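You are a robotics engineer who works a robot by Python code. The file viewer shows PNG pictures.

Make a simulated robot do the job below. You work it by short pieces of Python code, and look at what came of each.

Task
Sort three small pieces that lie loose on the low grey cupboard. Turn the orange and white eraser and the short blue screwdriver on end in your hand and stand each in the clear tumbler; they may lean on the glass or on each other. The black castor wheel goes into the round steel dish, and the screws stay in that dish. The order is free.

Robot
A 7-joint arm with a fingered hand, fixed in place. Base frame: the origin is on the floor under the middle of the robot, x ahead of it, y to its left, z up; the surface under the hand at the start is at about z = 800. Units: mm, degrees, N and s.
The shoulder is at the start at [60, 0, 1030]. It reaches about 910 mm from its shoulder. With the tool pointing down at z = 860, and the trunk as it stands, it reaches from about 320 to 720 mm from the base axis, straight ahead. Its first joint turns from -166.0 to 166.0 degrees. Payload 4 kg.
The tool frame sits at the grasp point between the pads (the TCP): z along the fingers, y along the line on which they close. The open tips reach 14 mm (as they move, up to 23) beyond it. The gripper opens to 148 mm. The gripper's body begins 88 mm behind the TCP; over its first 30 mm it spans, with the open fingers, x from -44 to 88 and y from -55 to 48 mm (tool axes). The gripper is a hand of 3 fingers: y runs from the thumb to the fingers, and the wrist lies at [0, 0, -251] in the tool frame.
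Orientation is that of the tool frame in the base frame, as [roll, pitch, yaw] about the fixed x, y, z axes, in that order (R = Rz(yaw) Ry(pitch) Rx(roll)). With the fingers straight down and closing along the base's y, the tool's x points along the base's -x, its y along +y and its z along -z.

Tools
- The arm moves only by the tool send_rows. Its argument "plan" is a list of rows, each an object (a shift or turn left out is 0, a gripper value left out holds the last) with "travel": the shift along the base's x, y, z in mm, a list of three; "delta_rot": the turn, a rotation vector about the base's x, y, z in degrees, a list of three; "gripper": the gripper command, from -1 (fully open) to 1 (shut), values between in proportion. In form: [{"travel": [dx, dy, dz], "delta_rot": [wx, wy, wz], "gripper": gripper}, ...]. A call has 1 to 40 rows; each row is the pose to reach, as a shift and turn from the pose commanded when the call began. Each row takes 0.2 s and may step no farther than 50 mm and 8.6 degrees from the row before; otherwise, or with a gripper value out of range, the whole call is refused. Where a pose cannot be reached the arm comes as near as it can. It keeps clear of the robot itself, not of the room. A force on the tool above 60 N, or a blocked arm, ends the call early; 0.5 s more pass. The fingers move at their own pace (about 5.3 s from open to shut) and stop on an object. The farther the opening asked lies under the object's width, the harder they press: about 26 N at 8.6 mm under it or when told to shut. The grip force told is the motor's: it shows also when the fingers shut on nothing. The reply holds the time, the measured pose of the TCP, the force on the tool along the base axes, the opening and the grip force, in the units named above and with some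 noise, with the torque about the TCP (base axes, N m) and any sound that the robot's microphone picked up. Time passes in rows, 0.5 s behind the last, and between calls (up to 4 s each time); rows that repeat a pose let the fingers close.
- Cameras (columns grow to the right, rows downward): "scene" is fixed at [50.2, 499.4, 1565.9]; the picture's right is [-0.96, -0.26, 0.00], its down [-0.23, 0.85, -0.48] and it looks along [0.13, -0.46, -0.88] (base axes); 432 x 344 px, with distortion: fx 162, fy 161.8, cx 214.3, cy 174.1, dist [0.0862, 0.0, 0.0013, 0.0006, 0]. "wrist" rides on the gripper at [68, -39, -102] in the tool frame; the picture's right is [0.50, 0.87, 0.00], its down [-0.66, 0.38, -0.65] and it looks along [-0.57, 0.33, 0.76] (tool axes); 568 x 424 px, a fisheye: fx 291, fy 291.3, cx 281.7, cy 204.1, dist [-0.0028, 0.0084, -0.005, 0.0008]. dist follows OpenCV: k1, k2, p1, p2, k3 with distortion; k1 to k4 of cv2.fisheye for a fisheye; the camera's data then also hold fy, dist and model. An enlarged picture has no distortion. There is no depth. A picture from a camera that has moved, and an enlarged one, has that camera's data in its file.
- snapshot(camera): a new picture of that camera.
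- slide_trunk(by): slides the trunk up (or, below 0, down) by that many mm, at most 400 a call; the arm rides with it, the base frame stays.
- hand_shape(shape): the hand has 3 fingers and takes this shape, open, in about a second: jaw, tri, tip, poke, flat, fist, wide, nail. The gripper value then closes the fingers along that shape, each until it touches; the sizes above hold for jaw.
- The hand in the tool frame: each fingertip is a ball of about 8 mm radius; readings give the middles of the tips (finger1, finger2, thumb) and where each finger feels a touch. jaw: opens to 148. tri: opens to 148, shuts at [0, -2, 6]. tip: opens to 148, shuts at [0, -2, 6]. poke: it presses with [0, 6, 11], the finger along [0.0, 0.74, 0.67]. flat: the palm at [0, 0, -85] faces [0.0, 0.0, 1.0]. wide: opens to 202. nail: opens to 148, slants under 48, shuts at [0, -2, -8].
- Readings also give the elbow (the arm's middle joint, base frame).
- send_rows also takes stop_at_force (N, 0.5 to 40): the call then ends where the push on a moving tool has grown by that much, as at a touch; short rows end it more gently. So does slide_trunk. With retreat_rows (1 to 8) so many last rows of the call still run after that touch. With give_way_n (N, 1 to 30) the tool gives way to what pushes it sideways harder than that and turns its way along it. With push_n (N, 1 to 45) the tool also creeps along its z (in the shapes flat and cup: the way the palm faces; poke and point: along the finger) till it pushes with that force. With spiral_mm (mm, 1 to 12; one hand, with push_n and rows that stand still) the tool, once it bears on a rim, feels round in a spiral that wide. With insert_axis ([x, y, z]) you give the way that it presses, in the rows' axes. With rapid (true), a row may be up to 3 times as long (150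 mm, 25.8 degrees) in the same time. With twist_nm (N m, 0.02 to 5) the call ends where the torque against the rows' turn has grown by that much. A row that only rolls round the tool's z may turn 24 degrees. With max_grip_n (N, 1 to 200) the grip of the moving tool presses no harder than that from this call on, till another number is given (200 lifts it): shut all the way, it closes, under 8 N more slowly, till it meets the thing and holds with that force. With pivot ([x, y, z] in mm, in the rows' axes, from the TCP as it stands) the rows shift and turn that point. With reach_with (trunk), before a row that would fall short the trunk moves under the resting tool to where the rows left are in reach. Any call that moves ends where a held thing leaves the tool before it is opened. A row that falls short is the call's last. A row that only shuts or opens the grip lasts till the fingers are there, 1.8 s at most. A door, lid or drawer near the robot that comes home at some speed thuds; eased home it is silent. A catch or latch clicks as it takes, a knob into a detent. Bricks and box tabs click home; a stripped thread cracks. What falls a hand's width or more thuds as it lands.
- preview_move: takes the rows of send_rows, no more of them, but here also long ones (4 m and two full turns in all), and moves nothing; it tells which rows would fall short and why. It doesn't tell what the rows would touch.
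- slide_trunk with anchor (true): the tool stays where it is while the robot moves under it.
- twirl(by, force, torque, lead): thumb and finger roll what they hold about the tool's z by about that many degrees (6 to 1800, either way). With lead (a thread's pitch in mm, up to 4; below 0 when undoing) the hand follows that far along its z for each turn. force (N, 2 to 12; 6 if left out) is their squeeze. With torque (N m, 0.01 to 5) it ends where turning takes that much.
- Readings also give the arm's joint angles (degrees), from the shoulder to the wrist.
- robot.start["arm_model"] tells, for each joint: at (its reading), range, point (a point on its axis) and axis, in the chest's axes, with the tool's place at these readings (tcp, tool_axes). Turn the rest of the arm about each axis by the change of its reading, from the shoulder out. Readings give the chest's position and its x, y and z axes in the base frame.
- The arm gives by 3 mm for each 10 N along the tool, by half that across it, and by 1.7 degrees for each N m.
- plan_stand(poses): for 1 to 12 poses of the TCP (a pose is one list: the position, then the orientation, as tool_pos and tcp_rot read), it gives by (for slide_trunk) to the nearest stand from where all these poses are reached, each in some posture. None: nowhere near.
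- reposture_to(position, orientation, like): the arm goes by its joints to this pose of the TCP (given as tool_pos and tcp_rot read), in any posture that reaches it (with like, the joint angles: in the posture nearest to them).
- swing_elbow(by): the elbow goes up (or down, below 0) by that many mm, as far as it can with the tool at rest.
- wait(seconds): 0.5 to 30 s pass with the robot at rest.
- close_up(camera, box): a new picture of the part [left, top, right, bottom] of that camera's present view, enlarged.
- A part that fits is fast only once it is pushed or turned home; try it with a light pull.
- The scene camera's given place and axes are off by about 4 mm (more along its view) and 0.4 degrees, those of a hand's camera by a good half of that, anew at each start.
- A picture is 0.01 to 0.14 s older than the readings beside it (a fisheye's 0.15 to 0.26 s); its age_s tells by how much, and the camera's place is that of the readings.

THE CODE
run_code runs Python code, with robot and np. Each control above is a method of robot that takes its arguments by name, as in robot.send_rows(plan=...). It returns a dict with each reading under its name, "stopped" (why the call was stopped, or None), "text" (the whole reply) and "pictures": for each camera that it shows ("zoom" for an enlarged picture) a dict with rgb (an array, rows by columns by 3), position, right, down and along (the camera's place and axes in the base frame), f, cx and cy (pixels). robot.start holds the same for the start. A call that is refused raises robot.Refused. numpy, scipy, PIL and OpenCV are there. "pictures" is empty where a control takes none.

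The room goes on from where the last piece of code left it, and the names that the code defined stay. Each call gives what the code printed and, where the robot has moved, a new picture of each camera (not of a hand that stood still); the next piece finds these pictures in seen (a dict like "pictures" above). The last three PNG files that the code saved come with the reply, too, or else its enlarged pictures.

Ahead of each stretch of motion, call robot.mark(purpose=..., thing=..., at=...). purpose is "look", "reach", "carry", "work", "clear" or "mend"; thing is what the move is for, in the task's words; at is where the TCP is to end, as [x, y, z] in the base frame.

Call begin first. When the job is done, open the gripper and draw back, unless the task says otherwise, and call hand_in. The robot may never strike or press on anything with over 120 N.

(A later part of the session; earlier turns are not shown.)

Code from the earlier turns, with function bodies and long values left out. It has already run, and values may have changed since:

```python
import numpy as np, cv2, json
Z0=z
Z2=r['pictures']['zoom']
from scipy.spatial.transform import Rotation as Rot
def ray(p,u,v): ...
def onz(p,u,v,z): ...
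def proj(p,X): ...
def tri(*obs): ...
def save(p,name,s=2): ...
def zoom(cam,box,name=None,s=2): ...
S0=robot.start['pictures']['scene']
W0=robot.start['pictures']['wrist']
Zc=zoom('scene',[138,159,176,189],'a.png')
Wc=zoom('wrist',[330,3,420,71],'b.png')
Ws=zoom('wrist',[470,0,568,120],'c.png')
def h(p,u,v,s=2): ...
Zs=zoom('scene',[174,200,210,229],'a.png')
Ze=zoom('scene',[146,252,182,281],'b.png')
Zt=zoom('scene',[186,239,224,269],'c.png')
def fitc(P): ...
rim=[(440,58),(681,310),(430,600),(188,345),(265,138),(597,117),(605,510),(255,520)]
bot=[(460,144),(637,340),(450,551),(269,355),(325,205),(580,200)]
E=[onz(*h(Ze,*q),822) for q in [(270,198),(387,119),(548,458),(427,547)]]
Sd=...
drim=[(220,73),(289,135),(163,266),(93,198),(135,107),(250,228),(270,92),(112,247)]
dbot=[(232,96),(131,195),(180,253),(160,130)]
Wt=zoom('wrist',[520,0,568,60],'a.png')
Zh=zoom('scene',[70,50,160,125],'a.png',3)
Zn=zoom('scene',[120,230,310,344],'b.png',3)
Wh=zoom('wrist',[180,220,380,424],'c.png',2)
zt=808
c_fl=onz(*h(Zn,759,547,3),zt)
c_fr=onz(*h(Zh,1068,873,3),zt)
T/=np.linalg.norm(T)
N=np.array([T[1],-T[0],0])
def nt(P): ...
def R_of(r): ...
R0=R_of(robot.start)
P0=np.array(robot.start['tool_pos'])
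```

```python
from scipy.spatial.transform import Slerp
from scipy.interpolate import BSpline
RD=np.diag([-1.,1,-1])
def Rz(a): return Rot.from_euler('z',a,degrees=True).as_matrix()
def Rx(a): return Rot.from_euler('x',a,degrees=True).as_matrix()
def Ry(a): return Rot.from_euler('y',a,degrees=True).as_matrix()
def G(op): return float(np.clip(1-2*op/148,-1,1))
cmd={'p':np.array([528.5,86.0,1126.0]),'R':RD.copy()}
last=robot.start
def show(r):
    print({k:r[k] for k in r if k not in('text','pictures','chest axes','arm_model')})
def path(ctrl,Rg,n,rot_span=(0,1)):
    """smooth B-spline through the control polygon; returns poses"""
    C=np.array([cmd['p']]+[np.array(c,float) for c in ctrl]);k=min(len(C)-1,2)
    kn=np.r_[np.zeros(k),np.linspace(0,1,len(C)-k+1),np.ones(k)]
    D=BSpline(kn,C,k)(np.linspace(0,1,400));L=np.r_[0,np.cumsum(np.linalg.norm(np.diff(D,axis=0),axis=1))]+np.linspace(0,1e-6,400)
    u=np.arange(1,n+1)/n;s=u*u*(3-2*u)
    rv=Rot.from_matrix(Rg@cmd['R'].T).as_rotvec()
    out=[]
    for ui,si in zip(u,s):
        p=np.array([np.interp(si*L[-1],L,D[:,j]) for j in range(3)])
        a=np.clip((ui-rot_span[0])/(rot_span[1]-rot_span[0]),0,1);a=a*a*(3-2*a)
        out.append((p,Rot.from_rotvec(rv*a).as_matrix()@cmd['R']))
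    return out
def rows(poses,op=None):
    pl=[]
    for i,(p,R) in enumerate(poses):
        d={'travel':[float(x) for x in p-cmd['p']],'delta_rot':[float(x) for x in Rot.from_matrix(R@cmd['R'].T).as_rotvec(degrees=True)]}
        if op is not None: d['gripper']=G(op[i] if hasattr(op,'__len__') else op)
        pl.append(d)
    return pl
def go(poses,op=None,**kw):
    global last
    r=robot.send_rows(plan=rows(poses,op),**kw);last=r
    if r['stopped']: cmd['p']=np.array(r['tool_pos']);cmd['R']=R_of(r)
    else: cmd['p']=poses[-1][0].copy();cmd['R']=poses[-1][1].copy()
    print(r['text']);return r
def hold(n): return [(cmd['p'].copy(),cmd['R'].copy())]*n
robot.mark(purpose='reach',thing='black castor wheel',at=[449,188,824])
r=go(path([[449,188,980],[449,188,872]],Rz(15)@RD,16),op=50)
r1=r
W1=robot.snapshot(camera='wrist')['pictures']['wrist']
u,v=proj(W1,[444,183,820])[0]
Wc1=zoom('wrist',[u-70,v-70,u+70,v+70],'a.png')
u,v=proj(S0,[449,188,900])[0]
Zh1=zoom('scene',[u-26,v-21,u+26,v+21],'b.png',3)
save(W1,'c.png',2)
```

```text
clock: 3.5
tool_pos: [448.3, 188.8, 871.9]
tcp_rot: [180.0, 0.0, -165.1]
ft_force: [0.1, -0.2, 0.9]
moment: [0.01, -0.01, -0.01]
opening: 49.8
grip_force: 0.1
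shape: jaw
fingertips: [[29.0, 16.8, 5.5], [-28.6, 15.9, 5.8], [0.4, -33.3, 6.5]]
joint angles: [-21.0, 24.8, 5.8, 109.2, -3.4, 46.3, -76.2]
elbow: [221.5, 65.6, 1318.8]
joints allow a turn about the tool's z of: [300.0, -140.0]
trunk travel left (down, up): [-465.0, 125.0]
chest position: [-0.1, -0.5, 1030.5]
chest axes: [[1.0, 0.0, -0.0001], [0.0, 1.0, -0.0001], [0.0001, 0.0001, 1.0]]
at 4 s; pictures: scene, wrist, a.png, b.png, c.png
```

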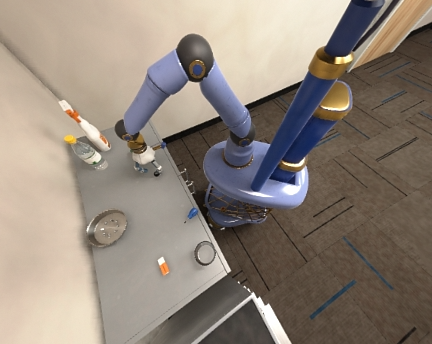

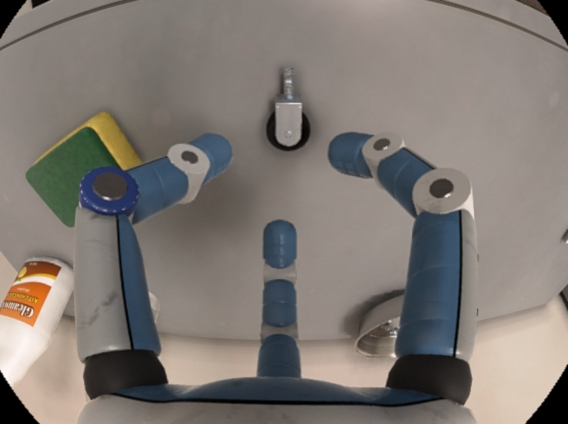

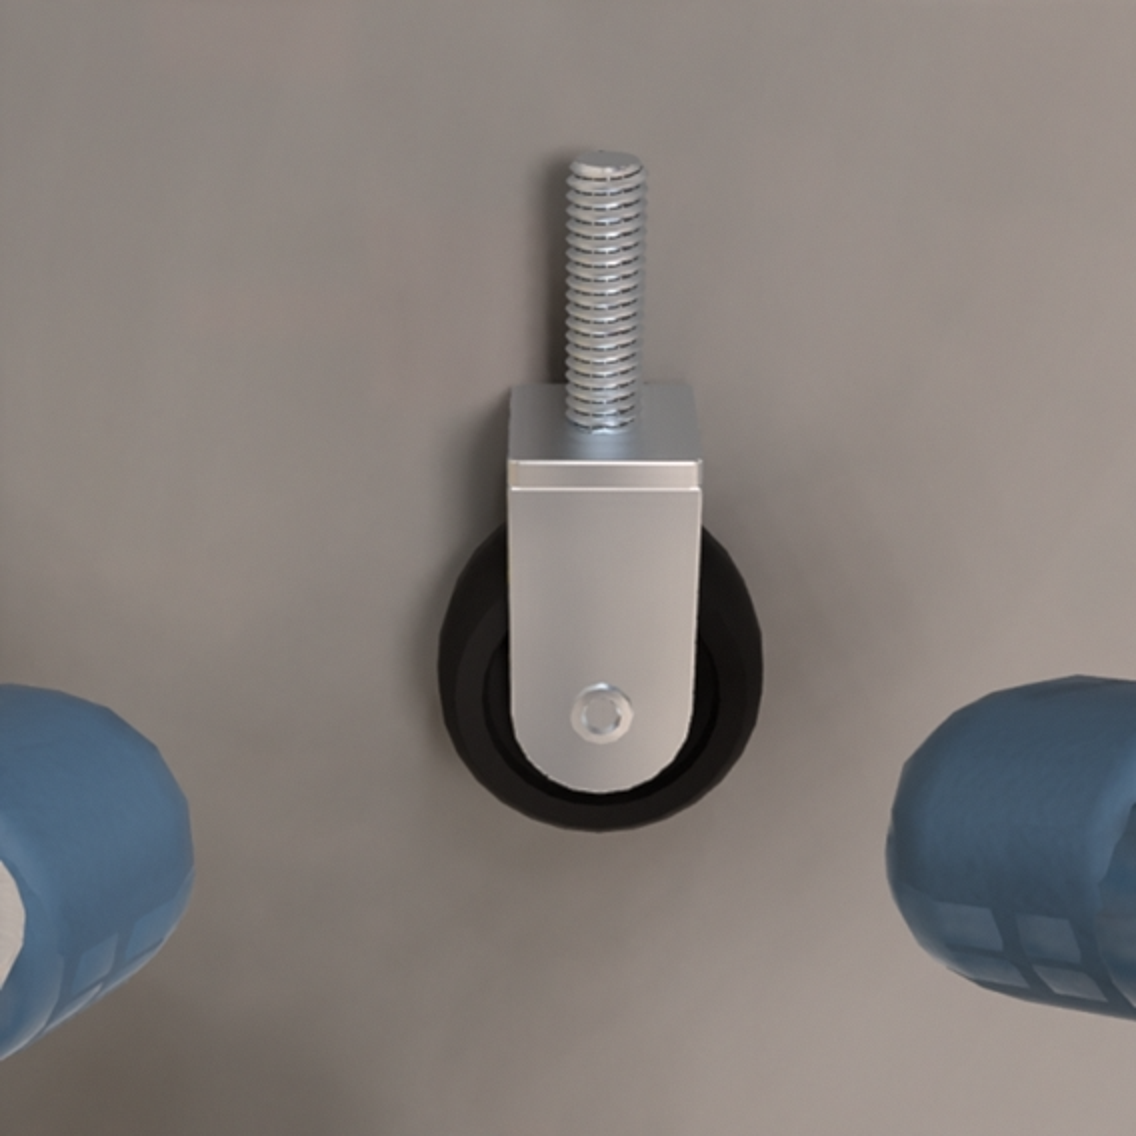

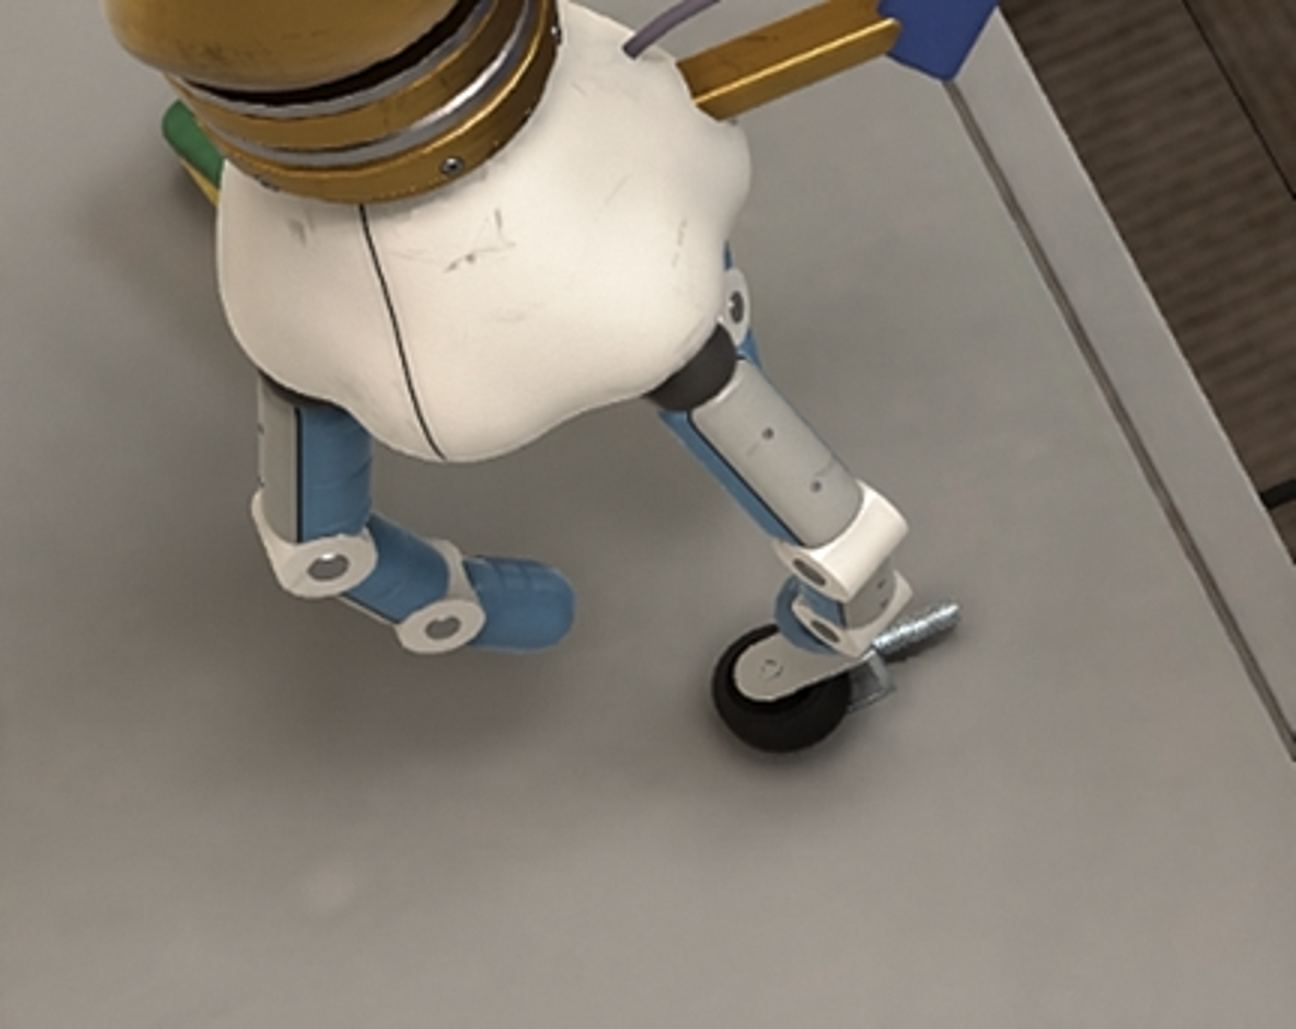

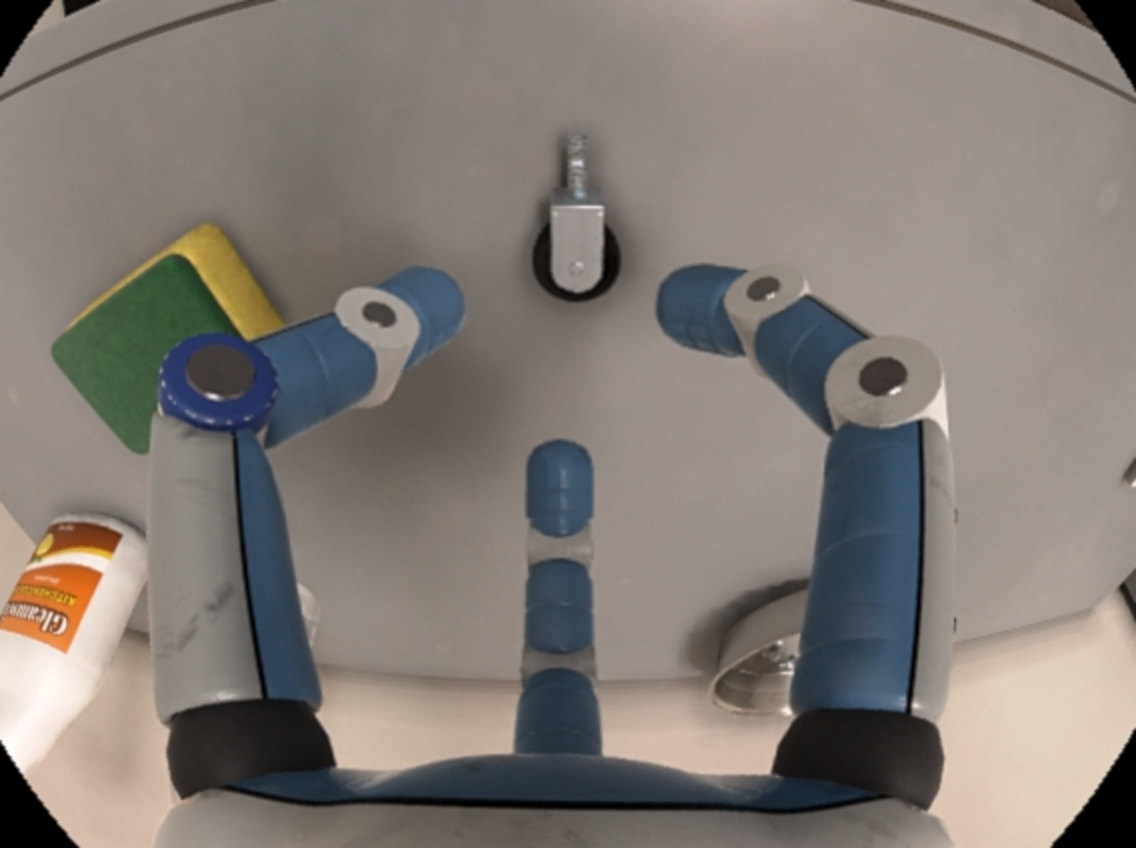

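```python
from scipy.optimize import least_squares
def iswrist(p): return np.linalg.norm(p['position']-S0['position'])>5
cal=np.zeros(12)
def C(p,c=None):
    c=cal if c is None else c
    x=c[:6] if iswrist(p) else c[6:]
    A=np.stack([p['right'],p['down'],p['along']],1)
    q=dict(p);q['position']=p['position']+A@x[:3];B=A@Rot.from_rotvec(np.radians(x[3:])).as_matrix()
    q['right'],q['down'],q['along']=B.T;return q
def tipw(r,i): return np.array(r['tool_pos'])+R_of(r)@np.array(r['fingertips'][i])
known=[(tipw(r1,0),h(W1,697,306),.7),(tipw(r1,1),h(W1,560,471),.7),(tipw(r1,2),h(W1,424,306),.7),
 (tipw(robot.start,0),(W0,447,108),1),(tipw(robot.start,1),h(Wh,574,286),1),(tipw(robot.start,2),(W0,114,108),1),
 (tipw(robot.start,0),h(Zh,875,912,3),1.2),(tipw(robot.start,1),h(Zh,397,807,3),1.2),(tipw(robot.start,2),h(Zh,858,570,3),1.2),
 (tipw(r1,1),h(Zh1,528,606,3),1.2)]
feats={'axle':[h(Zc,404,322),h(Wc,511,758),h(Wc1,602,714)],
 'stem':[h(Zc,579,268),h(Wc,487,405),h(Wc1,606,160)],
 'cA':[h(Zc,484,261),h(Wc,455,598),h(Wc1,511,461)],
 'cB':[h(Zc,501,305),h(Wc,563,566),h(Wc1,701,461)],
 'cAlow':[h(Wc,420,586),h(Wc1,511,385)],
 'cBlow':[h(Zc,522,340),h(Wc,523,550),h(Wc1,691,384)],
 'sdtip':[h(Zs,251,542),h(Wt,548,899)],
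 'spot1':[h(Zc,335,68),h(W1,322,230)],
 'spot2':[h(Zs,199,132),h(Wt,322,888),h(W1,1109,197)],
 'er':[h(Ze,548,458),h(Ws,855,927)]}
def perp(X,o,c):
    O,d=ray(C(o[0],c),o[1],o[2]);w=X-O;return w-d*(w@d),w@d
def BA():
    global cal,FX
    names=list(feats);x0=np.r_[cal,np.concatenate([tri(*feats[n])[0] for n in names])]
    sig=np.array([1.8,1.8,2.5,.2,.2,.2,3.5,3.5,6,.35,.35,.35])
    def f(x):
        c=x[:12];res=[c/sig]
        for X,o,s in known: res.append(perp(X,o,c)[0]/s)
        for i,n in enumerate(names):
            for o in feats[n]:
                e,dist=perp(x[12+3*i:15+3*i],o,c);res.append(e/(0.3+dist*(0.0015 if iswrist(o[0]) else 0.0003)))
        return np.concatenate(res)
    s=least_squares(f,x0,loss='soft_l1');cal=s.x[:12];FX={n:s.x[12+3*i:15+3*i] for i,n in enumerate(names)}
    print('cal',np.round(cal,2).tolist())
    print('known',[round(float(np.linalg.norm(perp(X,o,cal)[0])),1) for X,o,_ in known])
    for n in names: print(n,FX[n],[round(float(np.linalg.norm(perp(FX[n],o,cal)[0])),1) for o in feats[n]])
BA()
zc=(FX['cA'][2]+FX['cAlow'][2])/2
a=onz(*h(C(Wc1),438,672),zc);b=onz(*h(C(Wc1),764,672),zc);print(a,b,(a+b)/2,np.linalg.norm(a-b))
```

```text
cal [3.29, -1.33, -0.21, 0.38, -0.32, -0.44, -0.33, 2.22, -1.01, -0.71, 0.16, -0.51]
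known [1.3, 0.3, 1.2, 0.8, 2.1, 1.1, 0.7, 0.3, 0.3, 1.5]
axle [446.1 192.1 814.5] [0.0, 0.1, 0.0]
stem [418.1 164.  805.1] [0.1, 0.3, 0.2]
cA [436.1 172.3 814.1] [0.6, 0.4, 0.4]
cB [426.2 182.2 815.1] [0.1, 0.3, 0.2]
cAlow [436.7 172.  798. ] [0.3, 0.1]
cBlow [426.3 182.2 797.8] [0.1, 0.4, 0.2]
sdtip [218.5 388.8 799.8] [0.0, 0.0]
spot1 [502.  124.2 795.1] [0.6, 0.6]
spot2 [257.8 314.5 797.2] [0.1, 1.0, 0.4]
er [208.7 574.1 808.4] [0.0, 0.1]
[456.2 182.6 806. ] [436.4 202.2 806. ] [446.3 192.4 806. ] 27.872415289498825
at 4 s; pictures: none, as the robot has not moved
```

```python
robot.mark(purpose='reach',thing='black castor wheel',at=[446.5,191.8,813.5])
r=go(path([[446.5,191.8,845],[446.5,191.8,813.5]],Rz(15)@RD,8),op=40,stop_at_force=3)
r2=r
W2=robot.snapshot(camera='wrist')['pictures']['wrist']
u,v=proj(W2,[440,186,808])[0]
Wc2=zoom('wrist',[u-90,v-90,u+90,v+90],'a.png')
```

```text
clock: 6.9
tool_pos: [446.0, 193.2, 815.3]
tcp_rot: [180.0, 0.0, -165.1]
ft_force: [-0.4, 0.9, 1.3]
moment: [-0.01, 0.02, 0.01]
opening: 40.3
grip_force: 0.1
shape: jaw
fingertips: [[23.9, 13.9, 5.9], [-24.2, 13.5, 5.5], [-0.1, -28.2, 6.5]]
touch: [[21.5, 14.3, 14.2], [-22.5, 13.3, 14.4], -]
joint angles: [-21.9, 31.3, 5.6, 111.1, -4.7, 38.0, -74.5]
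elbow: [251.3, 78.4, 1297.2]
joints allow a turn about the tool's z of: [300.0, -140.0]
trunk travel left (down, up): [-465.0, 125.0]
chest position: [-0.2, -0.5, 1030.5]
chest axes: [[1.0, 0.0, 0.0], [0.0, 1.0, -0.0001], [0.0, 0.0001, 1.0]]
stopped in row 8: the force on the tool changed by as much as was asked; the commanded pose now lies on the row's line, as far along as the tool got
at 7 s; pictures: scene, wrist, a.png
```

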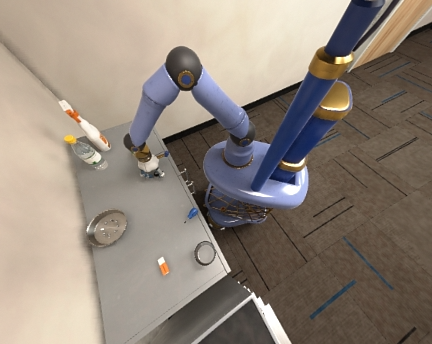

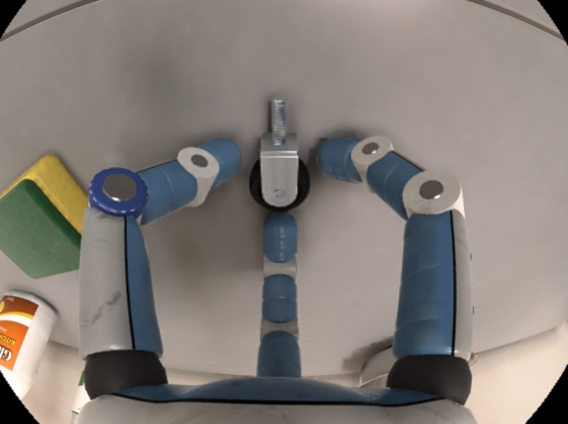

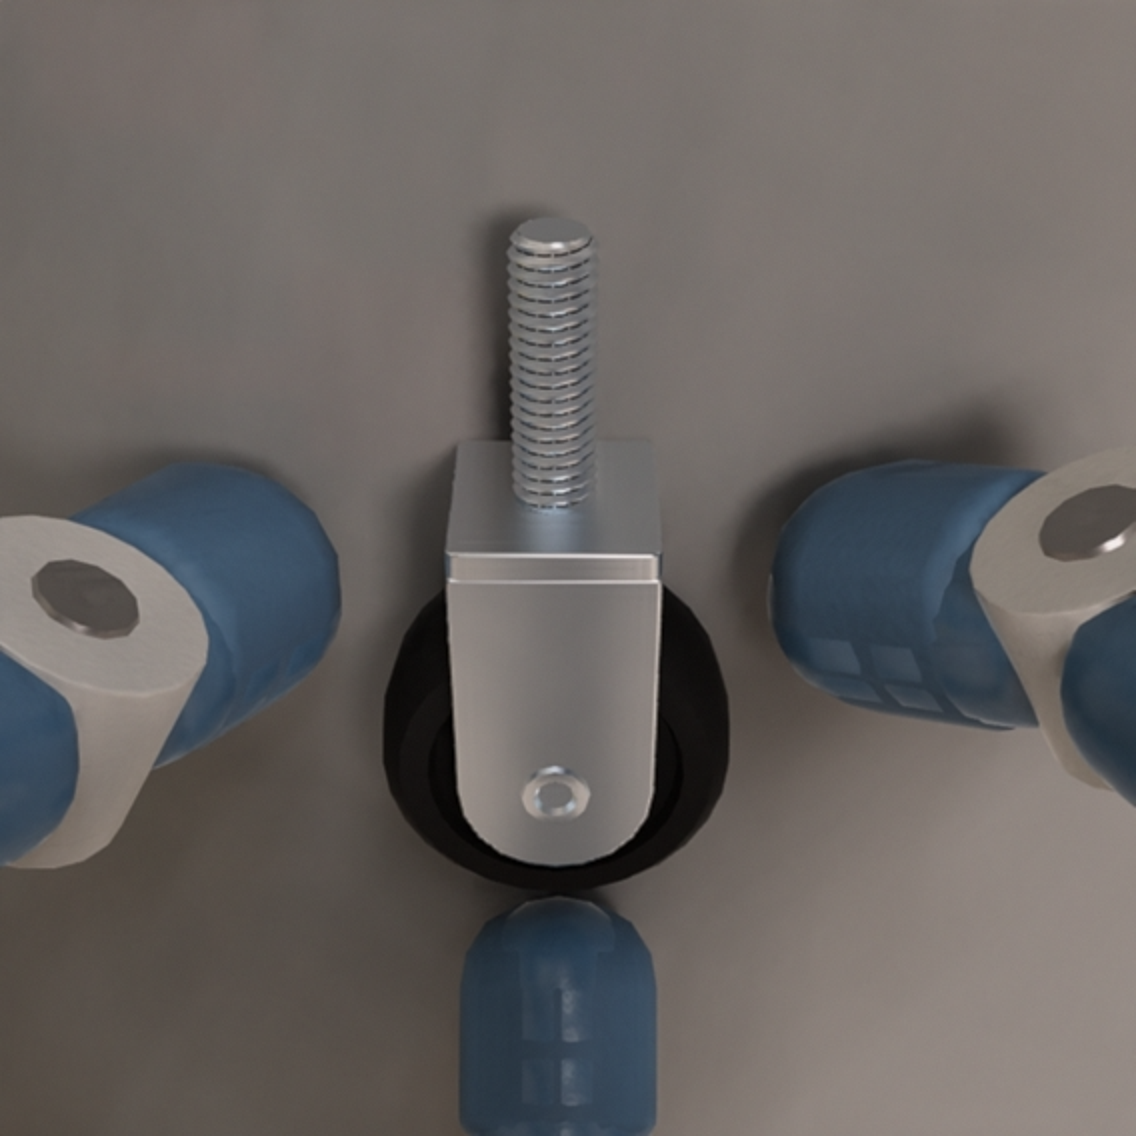

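```python
feats['axle'].append(h(Wc2,556,794));feats['stem'].append(h(Wc2,552,229));feats['cA'].append(h(Wc2,447,552));feats['cB'].append(h(Wc2,660,554))
feats['cAlow'].append(h(Wc2,457,442));feats['cBlow'].append(h(Wc2,652,441))
p=cmd['p']+[0,0,0.6]
r=go([(p,cmd['R'])]*4,op=18,max_grip_n=8)
r3=r
Wc3=zoom('wrist',[u-90,v-90,u+90,v+90],'a.png')
```

```text
clock: 8.4
tool_pos: [446.0, 193.2, 814.9]
tcp_rot: [180.0, 0.0, -165.1]
ft_force: [-1.0, -0.9, -0.8]
mean force: [-0.02, 0.11, 0.15]
moment: [0.01, -0.02, -0.01]
opening: 27.1
grip_force: 7.7
shape: jaw
fingertips: [[17.1, 8.7, 4.6], [-17.1, 10.9, 5.0], [0.3, -20.0, 5.2]]
touch: [[12.3, 6.8, 5.1], [-11.9, 7.6, 4.4], [0.3, -14.3, 4.6]]
joint angles: [-22.0, 31.3, 5.5, 111.1, -4.7, 37.9, -74.5]
elbow: [251.3, 78.4, 1297.2]
joints allow a turn about the tool's z of: [300.0, -140.0]
trunk travel left (down, up): [-465.0, 125.0]
chest position: [-0.1, -0.5, 1030.5]
chest axes: [[1.0, 0.0, -0.0001], [0.0, 1.0, -0.0001], [0.0001, 0.0001, 1.0]]
at 9 s; pictures: scene, wrist, a.png
```

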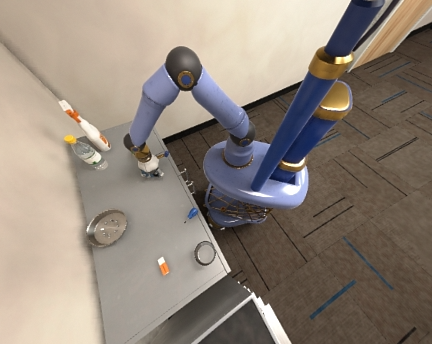

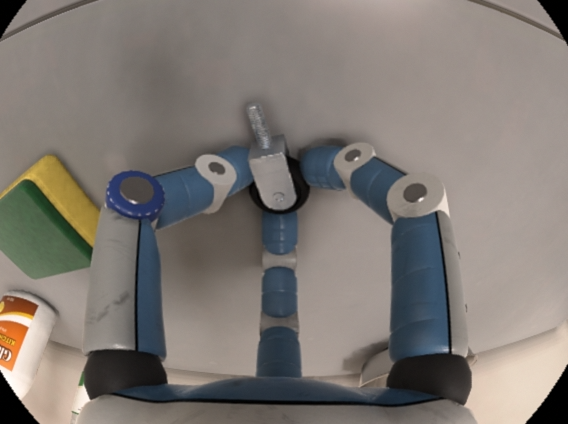

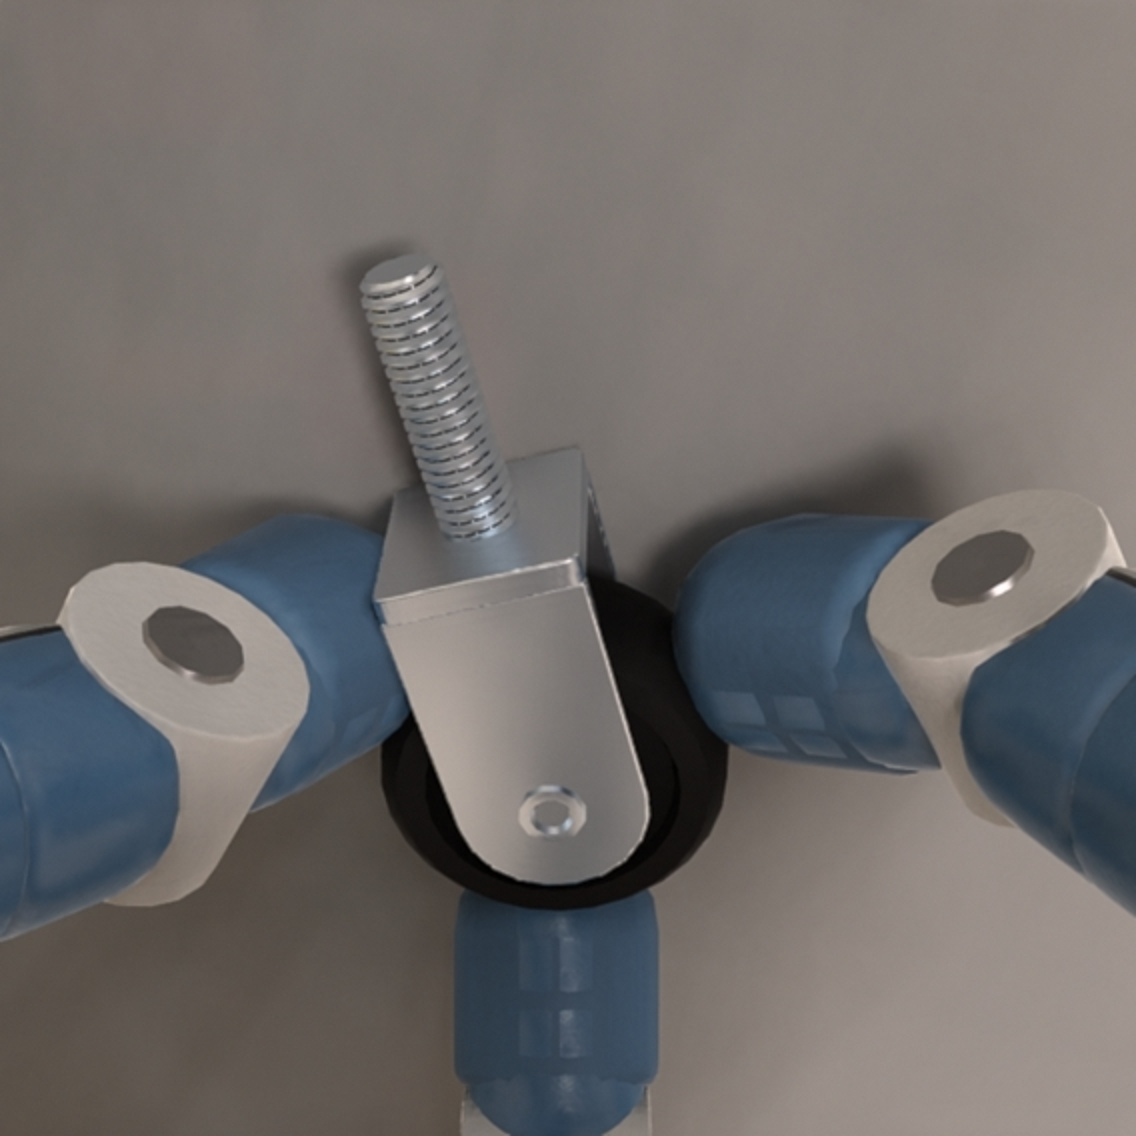

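```python
def BA():
    global cal,FX
    names=list(feats);x0=np.r_[cal,np.concatenate([tri(*feats[n])[0] for n in names])]
    sig=np.array([1.8,1.8,2.5,.2,.2,.2,3.5,3.5,6,.35,.35,.35])
    def f(x):
        c=x[:12];res=[c/sig]
        for X,o,s in known: res.append(perp(X,o,c)[0]/s)
        for i,n in enumerate(names):
            for o in feats[n]:
                e,dist=perp(x[12+3*i:15+3*i],o,c);res.append(e/(0.3+dist*(0.0015 if iswrist(o[0]) else 0.0003)))
            if n.startswith('spot') or n.endswith('low'): res.append([(x[14+3*i]-800.5)/0.7])
        return np.concatenate(res)
    s=least_squares(f,x0,loss='soft_l1');cal=s.x[:12];FX={n:s.x[12+3*i:15+3*i] for i,n in enumerate(names)}
    print('cal',np.round(cal,2).tolist())
    print('known',[round(float(np.linalg.norm(perp(X,o,cal)[0])),1) for X,o,_ in known])
    for n in names: print(n,FX[n],[round(float(np.linalg.norm(perp(FX[n],o,cal)[0])),1) for o in feats[n]])
BA()
for z in (825,830,835): print('drim',z,fitc([onz(C(Z2),*q,z) for q in drim]))
print('dbot',fitc([onz(C(Z2),*q,802) for q in dbot]))
for q in [(213,134),(236,142),(244,163),(236,191),(202,212),(178,206),(169,179),(185,148)]: print(onz(C(Z2),*q,805))
def plane_t(r,o,n,d):
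    O,D=ray(C(o[0]),o[1],o[2]);R=R_of(r);O=R.T@(O-r['tool_pos']);D=R.T@D;n=np.array(n);return O+D*(d-n@O)/(n@D)
e1=np.array([.866,.5,0]);l1=np.array([.5,-.866,0])
for nm,rr,o,w in [('open dip',robot.start,(W0,460,121),8.5),('open pip',robot.start,(W0,478,186),9.5),('50 dip',r1,h(W1,764,288),8.5),('50 pip',r1,h(W1,883,376),9.5),('27 dip',r3,h(Wc3,982,567),8.5),('27 pip',r3,(seen['wrist'],414,192),9.5)]:
    X=plane_t(rr,o,l1,w);print('f1',nm,round(X@e1,1),round(X[2],1))
for nm,rr,o,w in [('open dip',robot.start,(W0,99,120),8.5),('open pip',robot.start,(W0,82,185),11),('50 dip',r1,h(W1,378,314),8.5),('50 pip',r1,h(W1,220,372),11),('27 dip',r3,h(Wc3,193,643),8.5),('27 pip',r3,(seen['wrist'],136,190),11)]:
    X=plane_t(rr,o,[1,0,0],w);print('th',nm,round(-X[1],1),round(X[2],1))
for z in (860,870,880,900): print('rim',z,fitc([onz(*h(C(Zt),*q),z) for q in rim]))
for z in (801,808): print('bot',z,fitc([onz(*h(C(Zt),*q),z) for q in bot]))
Wt3=zoom('wrist',[500,20,568,160],'a.png')
```

```text
cal [2.42, -1.26, -0.16, 0.37, 0.04, -0.33, -1.03, 3.19, 0.85, -0.57, 0.17, -0.51]
known [1.2, 0.2, 1.2, 0.9, 2.2, 1.3, 0.7, 0.1, 0.2, 0.7]
axle [444.8 192.4 817.8] [0.0, 0.5, 1.2, 0.5]
stem [417.2 164.5 808.6] [0.4, 0.4, 1.0, 0.5]
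cA [435.1 172.6 817.5] [0.8, 0.7, 1.0, 0.4]
cB [425.2 182.6 818.3] [0.1, 0.6, 1.1, 0.5]
cAlow [435.8 172.8 800.5] [0.5, 1.2, 0.4]
cBlow [425.3 182.5 800.8] [0.3, 0.3, 0.7, 0.9]
sdtip [218.2 388.1 804.4] [0.0, 0.2]
spot1 [499.1 125.3 800.3] [1.0, 1.2]
spot2 [257.7 314.  800.2] [0.1, 2.0, 1.4]
er [208.1 571.8 814.3] [0.0, 0.0]
drim 825 (array([521.4, 484.5]), np.float64(76.54357487619197), np.float64(0.4915546577574827))
drim 830 (array([518.2, 484.6]), np.float64(76.02542188904063), np.float64(0.4882271346482378))
drim 835 (array([515. , 484.7]), np.float64(75.5072689018856), np.float64(0.48489961153897493))
dbot (array([517.3, 484.7]), np.float64(63.774172941204014), np.float64(0.029505212420936126))
[531.2 457.1 805. ]
[508.9 457.8 805. ]
[493.3 471.4 805. ]
[487.7 493.2 805. ]
[505.6 515.3 805. ]
[527.  516.4 805. ]
[546.1 499.6 805. ]
[547.5 473.8 805. ]
f1 open dip 76.1 -20.0
f1 open pip 65.3 -50.5
f1 50 dip 47.0 -9.3
f1 50 pip 55.9 -42.5
f1 27 dip 36.4 -10.4
f1 27 pip 49.3 -41.1
th open dip 75.4 -18.9
th open pip 62.8 -51.0
th 50 dip 42.1 -15.5
th 50 pip 58.3 -45.6
th 27 dip 29.9 -14.6
th 27 pip 50.1 -43.1
rim 860 (array([ 89.4, 477.9]), np.float64(41.62095418236073), np.float64(0.3560919554465051))
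rim 870 (array([ 88.8, 478.3]), np.float64(41.02942769481228), np.float64(0.35103109541127964))
rim 880 (array([ 88.3, 478.6]), np.float64(40.437901207267196), np.float64(0.34597023537606375))
rim 900 (array([ 87.2, 479.3]), np.float64(39.254848232169934), np.float64(0.33584851530561816))
bot 801 (array([ 88.2, 478.8]), np.float64(33.67005509164524), np.float64(0.12209418198903306))
bot 808 (array([ 87.8, 479. ]), np.float64(33.36100136157531), np.float64(0.12097349292985983))
at 9 s; pictures: a.png
```

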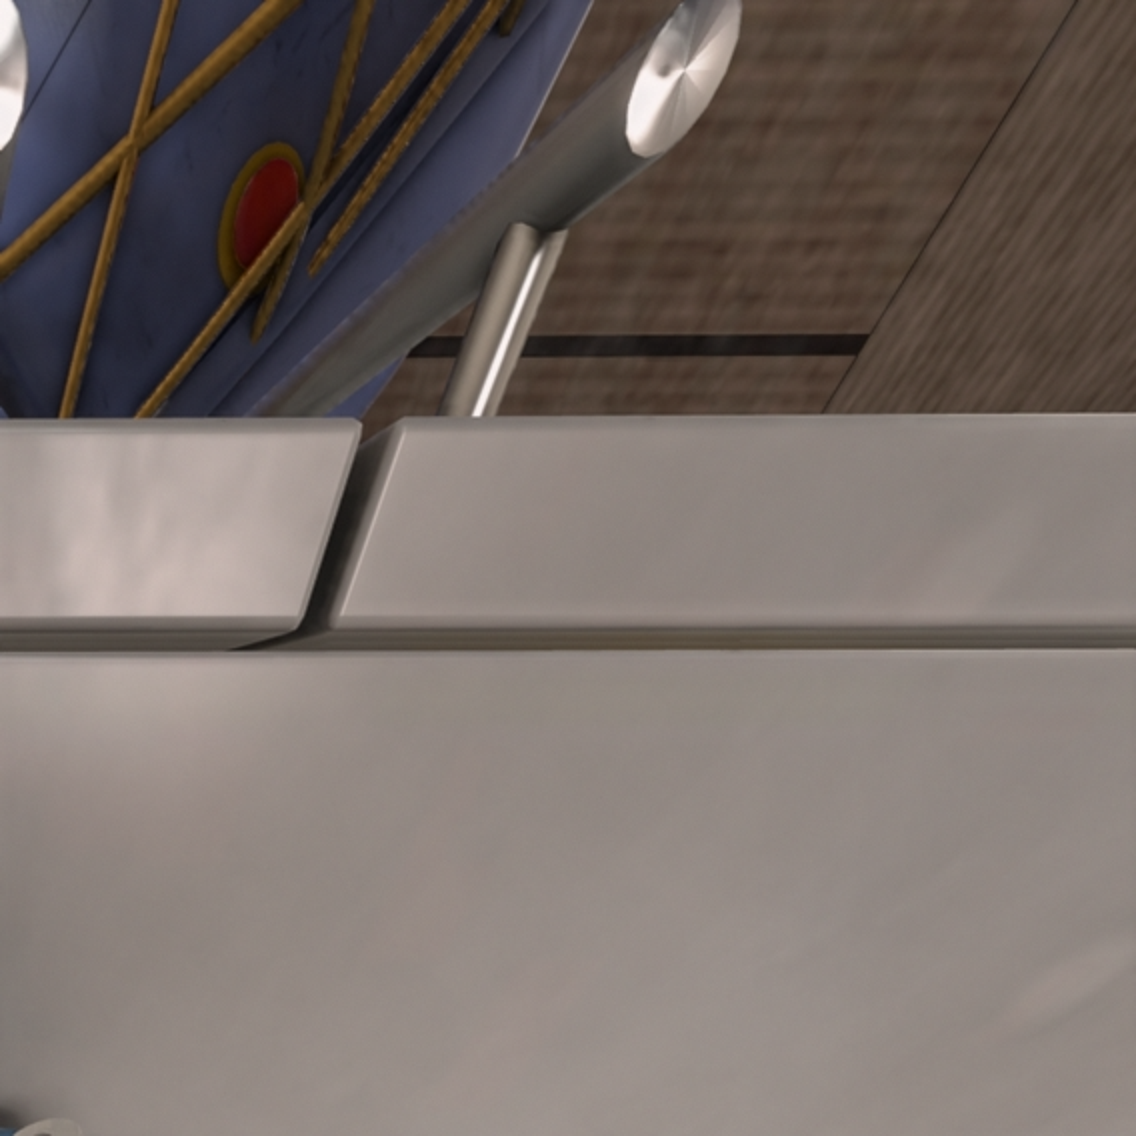

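```python
robot.mark(purpose='carry',thing='black castor wheel',at=[518.5,485,819])
r=go(path([[446,193,905],[518.5,485,915],[518.5,485,856]],Rz(5)@RD,16,(0.15,0.9)))
r4=r
W4=robot.snapshot(camera='wrist')['pictures']['wrist']
u,v=proj(W4,[518,485,803])[0]
Wd4=zoom('wrist',[u-120,v-110,u+120,v+130],'a.png')
```

```text
clock: 11.8
tool_pos: [515.0, 473.1, 876.7]
tcp_rot: [-179.8, 0.1, -174.5]
ft_force: [0.1, 0.0, -1.0]
moment: [0.05, -0.02, 0.0]
opening: 25.9
grip_force: 8.1
shape: jaw
fingertips: [[17.1, 10.1, 5.9], [-17.1, 10.9, 5.0], [0.3, -20.0, 5.2]]
touch: [[11.8, 6.9, 5.8], [-12.5, 7.2, 5.2], [-0.3, -13.5, 4.4]]
joint angles: [-45.4, 74.9, 6.5, 13.6, -6.4, 91.6, -48.5]
elbow: [292.0, 241.2, 1085.5]
out of reach, approached as far as the arm can: row 14 (row 14: the arm is stretched; short by 10.0 mm and 0.0 degrees)
joints allow a turn about the tool's z of: [220.0, -120.0]
trunk travel left (down, up): [-465.0, 125.0]
chest position: [-0.0, -0.4, 1030.5]
chest axes: [[1.0, 0.0, -0.0002], [0.0, 1.0, -0.0003], [0.0002, 0.0003, 1.0]]
at 12 s; pictures: scene, wrist, a.png
```

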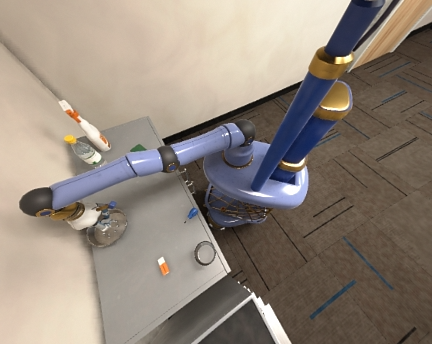

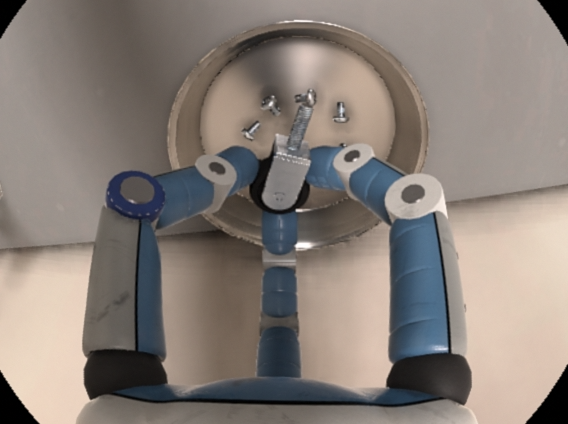

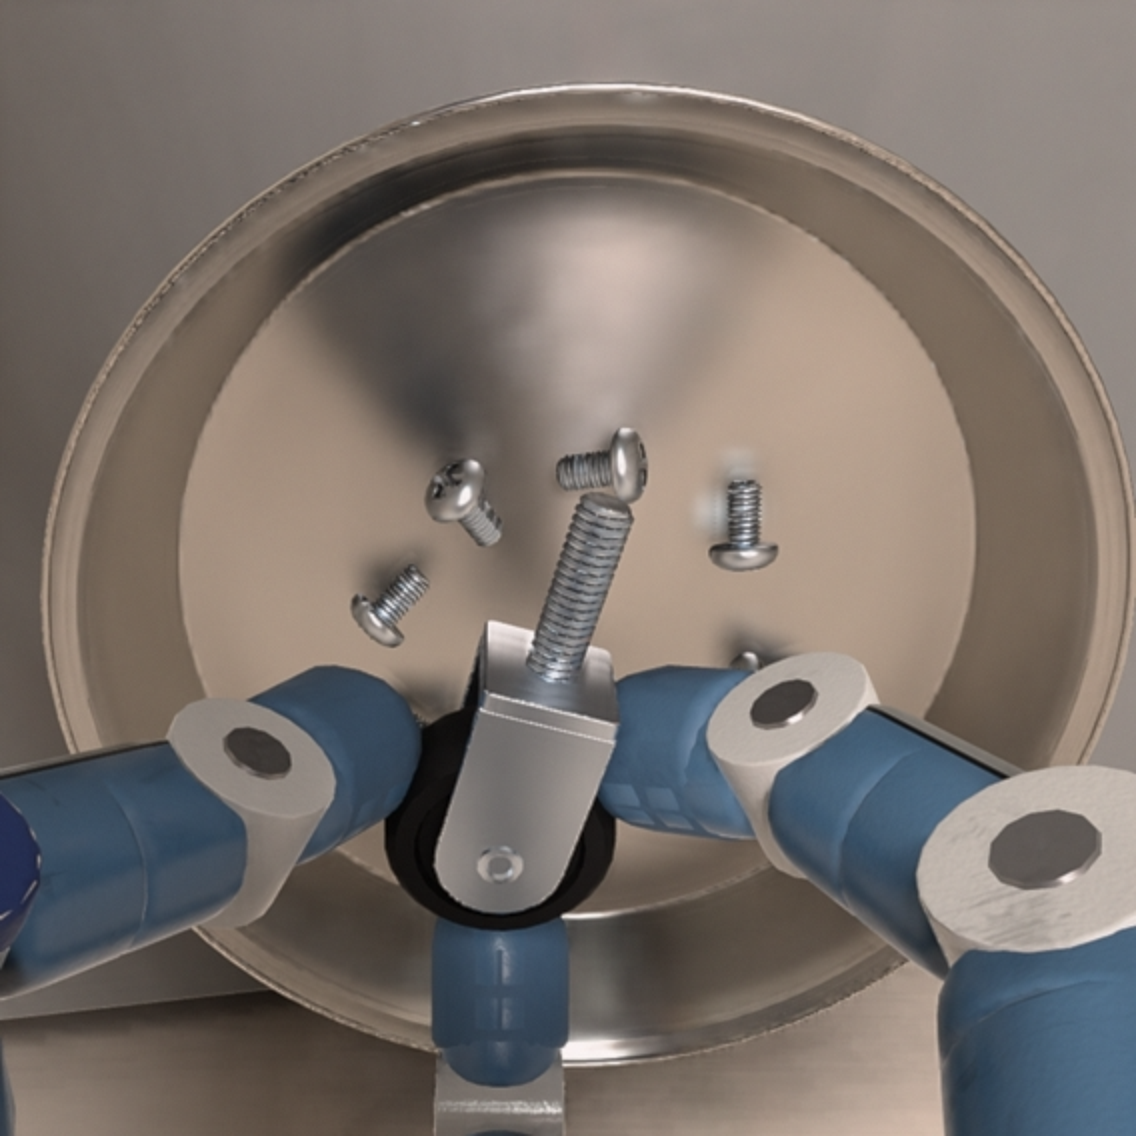

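```python
print(r4['stopped'])
cmd['p']=np.array(r4['tool_pos']);cmd['R']=R_of(r4)
feats['sc1']=[(Z2,244,163),h(Wd4,610,467)]
feats['sc2']=[(Z2,236,191),h(Wd4,744,530)]
feats['sc3']=[(Z2,213,134),h(Wd4,392,605)]
BA()
print('floor',fitc([onz(*h(C(Wd4),*q),802) for q in [(590,172),(976,540),(180,540),(580,915),(300,285),(850,270)]]))
print('stem',onz(*h(C(Wd4),606,503),871),'axle',onz(*h(C(Wd4),500,864),880))
def Rax(az,a): return Rot.from_rotvec(np.radians(a)*np.array([np.cos(np.radians(az)),np.sin(np.radians(az)),0])).as_matrix()
Rg=Rax(45-90,3)@Rz(0)@RD
print(Rg[:,2]*100)
P=path([[516.5,483,850],[516.5,483,820]],Rg,8,(0,.6))
print(robot.preview_move(plan=rows(hold(1)))['text'])
print(robot.preview_move(plan=rows(P))['text'])
print(robot.snapshot(camera='wrist')['text'], W4['position'],r4['pictures'].keys())
print(np.array(r4['tool_pos'])+R_of(r4)@(R_of(r1).T@(W1['position']-r1['tool_pos'])))
```

```text
None
cal [2.7, -1.17, 0.06, 0.38, -0.04, -0.2, -1.37, 2.96, -2.23, -0.7, 0.23, -0.32]
known [1.0, 0.2, 1.0, 1.2, 2.1, 1.3, 1.0, 0.8, 0.8, 1.4]
axle [445.2 193.  817.1] [0.1, 0.5, 1.3, 0.4]
stem [417.4 165.1 807.8] [0.3, 0.6, 1.1, 0.4]
cA [435.4 173.2 816.7] [0.8, 0.8, 1.1, 0.4]
cB [425.4 183.2 817.5] [0.2, 0.6, 1.2, 0.5]
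cAlow [435.8 173.1 800.5] [0.7, 1.2, 0.3]
cBlow [425.4 183.2 800.5] [0.1, 0.4, 1.1, 0.6]
sdtip [218.5 390.1 803.5] [0.1, 0.4]
spot1 [498.9 125.6 800.2] [1.2, 1.3]
spot2 [257.8 315.7 800. ] [0.2, 1.4, 1.9]
er [209.1 574.7 813.4] [0.1, 0.6]
sc1 [486.3 473.7 820. ] [0.3, 0.3]
sc2 [481.8 495.4 819.2] [0.7, 0.7]
sc3 [520.4 459.5 824.2] [0.2, 0.2]
floor (array([515.9, 491.2]), np.float64(66.65475822194875), np.float64(0.2936460817348366))
stem [477.3 461.7 871. ] axle [514.  475.3 880. ]
[  3.7   3.7 -99.9]
every row is in reach
fingertips at the last pose, as now bent (base frame): [[499.0, 483.0, 872.0], [532.0, 486.0, 873.0], [518.0, 455.0, 873.0]]
every row is in reach
fingertips at the last pose, as now bent (base frame): [[501.0, 495.0, 815.0], [535.0, 495.0, 818.0], [518.0, 465.0, 816.0]]
taken [451.7 428.8 977.5] dict_keys([])
[453.  426.5 977.2]
at 12 s; pictures: scene, wrist
```

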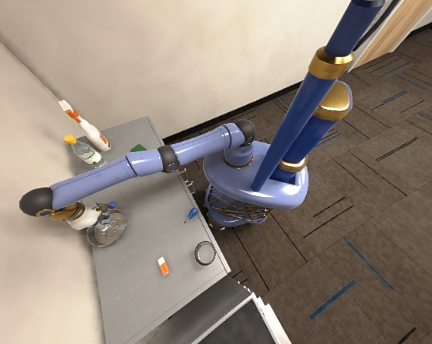

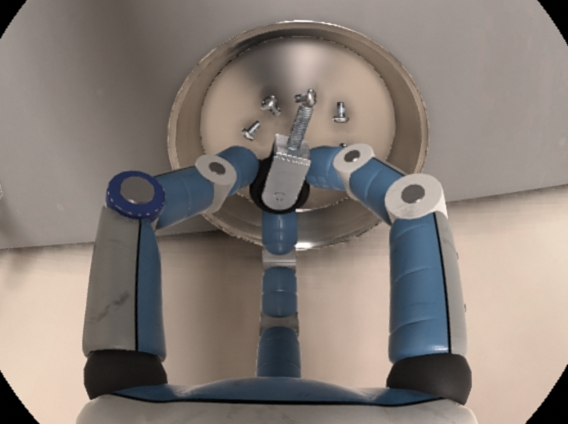

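```python
for k in ('sc1','sc2','sc3'): feats.pop(k)
BA()
W4b=robot.snapshot(camera='wrist')['pictures']['wrist']
Wd4b=zoom('wrist',[u-120,v-110,u+120,v+130],'a.png')
for p in (W4,Wd4,W4b,Wd4b): print(p['position'],np.round(p['along'],4).tolist(),p['f'],p['cx'],p['cy'])
for a,b in [((244,163),(610,467)),((236,191),(744,530)),((213,134),(392,605)),((236,142),(463,500))]: print(tri((C(Z2),*a),h(C(Wd4b),*b)))
for z in (802,806,810,814):
    print(z,fitc([onz(*h(C(Wd4b),*q),z) for q in [(590,172),(976,540),(180,540),(580,915),(300,285),(850,270)]]),fitc([onz(C(Z2),*q,z) for q in dbot]))
for z in (830,835,840,845):
    print(z,fitc([onz(*h(C(Wd4b),*q),z) for q in [(600,82),(40,590),(1134,560),(590,1065),(250,210),(900,160),(850,995)]]),fitc([onz(C(Z2),*q,z) for q in drim]))
Zd4=zoom('scene',[78,195,138,255],'b.png',3)
```

```text
cal [2.42, -1.26, -0.16, 0.37, 0.04, -0.33, -1.03, 3.19, 0.85, -0.57, 0.17, -0.51]
known [1.2, 0.2, 1.2, 0.9, 2.2, 1.3, 0.7, 0.1, 0.2, 0.7]
axle [444.8 192.4 817.8] [0.0, 0.5, 1.2, 0.5]
stem [417.2 164.5 808.6] [0.4, 0.4, 1.0, 0.5]
cA [435.1 172.6 817.5] [0.8, 0.7, 1.0, 0.4]
cB [425.2 182.6 818.3] [0.1, 0.6, 1.1, 0.5]
cAlow [435.8 172.8 800.5] [0.5, 1.2, 0.4]
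cBlow [425.3 182.5 800.8] [0.3, 0.3, 0.7, 0.9]
sdtip [218.2 388.1 804.4] [0.0, 0.2]
spot1 [499.1 125.3 800.3] [1.0, 1.2]
spot2 [257.7 314.  800.2] [0.1, 2.0, 1.4]
er [208.1 571.8 814.3] [0.0, 0.0]
[451.7 428.8 977.5] [0.5331, 0.3798, -0.756] 291.0 281.7 204.1
[451.7 428.8 977.5] [0.5331, 0.3798, -0.756] 552.5 253.6 445.4
[451.7 428.8 977.5] [0.5331, 0.3798, -0.756] 291.0 281.7 204.1
[451.7 428.8 977.5] [0.5331, 0.3798, -0.756] 552.5 253.6 445.4
(array([485.6, 472.8, 819.9]), [1.218171926224045, 1.2181719262238984])
(array([480.9, 494.3, 819.4]), [1.6254981177769543, 1.6254981177768821])
(array([519.2, 458.6, 825.2]), [0.687908558915506, 0.6879085589155561])
(array([502.5, 459.3, 817.3]), [1.161834871792867, 1.1618348717928484])
802 (array([515.9, 491. ]), np.float64(66.70456732830095), np.float64(0.2902777451975804)) (array([517.3, 484.7]), np.float64(63.77417642498947), np.float64(0.029504996576282132))
806 (array([514.4, 489.6]), np.float64(65.1780855883237), np.float64(0.28363496651973297)) (array([514.9, 484.8]), np.float64(63.43923659564843), np.float64(0.029350037326750702))
810 (array([512.9, 488.2]), np.float64(63.651603848350796), np.float64(0.2769921878418662)) (array([512.4, 484.9]), np.float64(63.10429676629954), np.float64(0.029195078077204693))
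814 (array([511.3, 486.8]), np.float64(62.12512210837204), np.float64(0.270349409163991)) (array([510., 485.]), np.float64(62.76935693696771), np.float64(0.029040118827665676))
830 (array([517.5, 492.2]), np.float64(80.27894296210928), np.float64(0.2638407607231458)) (array([518.2, 484.6]), np.float64(76.02542623249502), np.float64(0.4882268300988636))
835 (array([515.1, 490.1]), np.float64(77.54451549908646), np.float64(0.2548539281196345)) (array([515. , 484.7]), np.float64(75.50727325179275), np.float64(0.4848993092967876))
840 (array([512.8, 488. ]), np.float64(74.81008803606541), np.float64(0.2458670955161137)) (array([511.8, 484.9]), np.float64(74.98912027109148), np.float64(0.4815717884946873))
845 (array([510.5, 485.9]), np.float64(72.07566057304373), np.float64(0.23688026291257477)) (array([508.6, 485. ]), np.float64(74.47096729038925), np.float64(0.4782442676926359))
at 12 s; pictures: a.png, b.png
```

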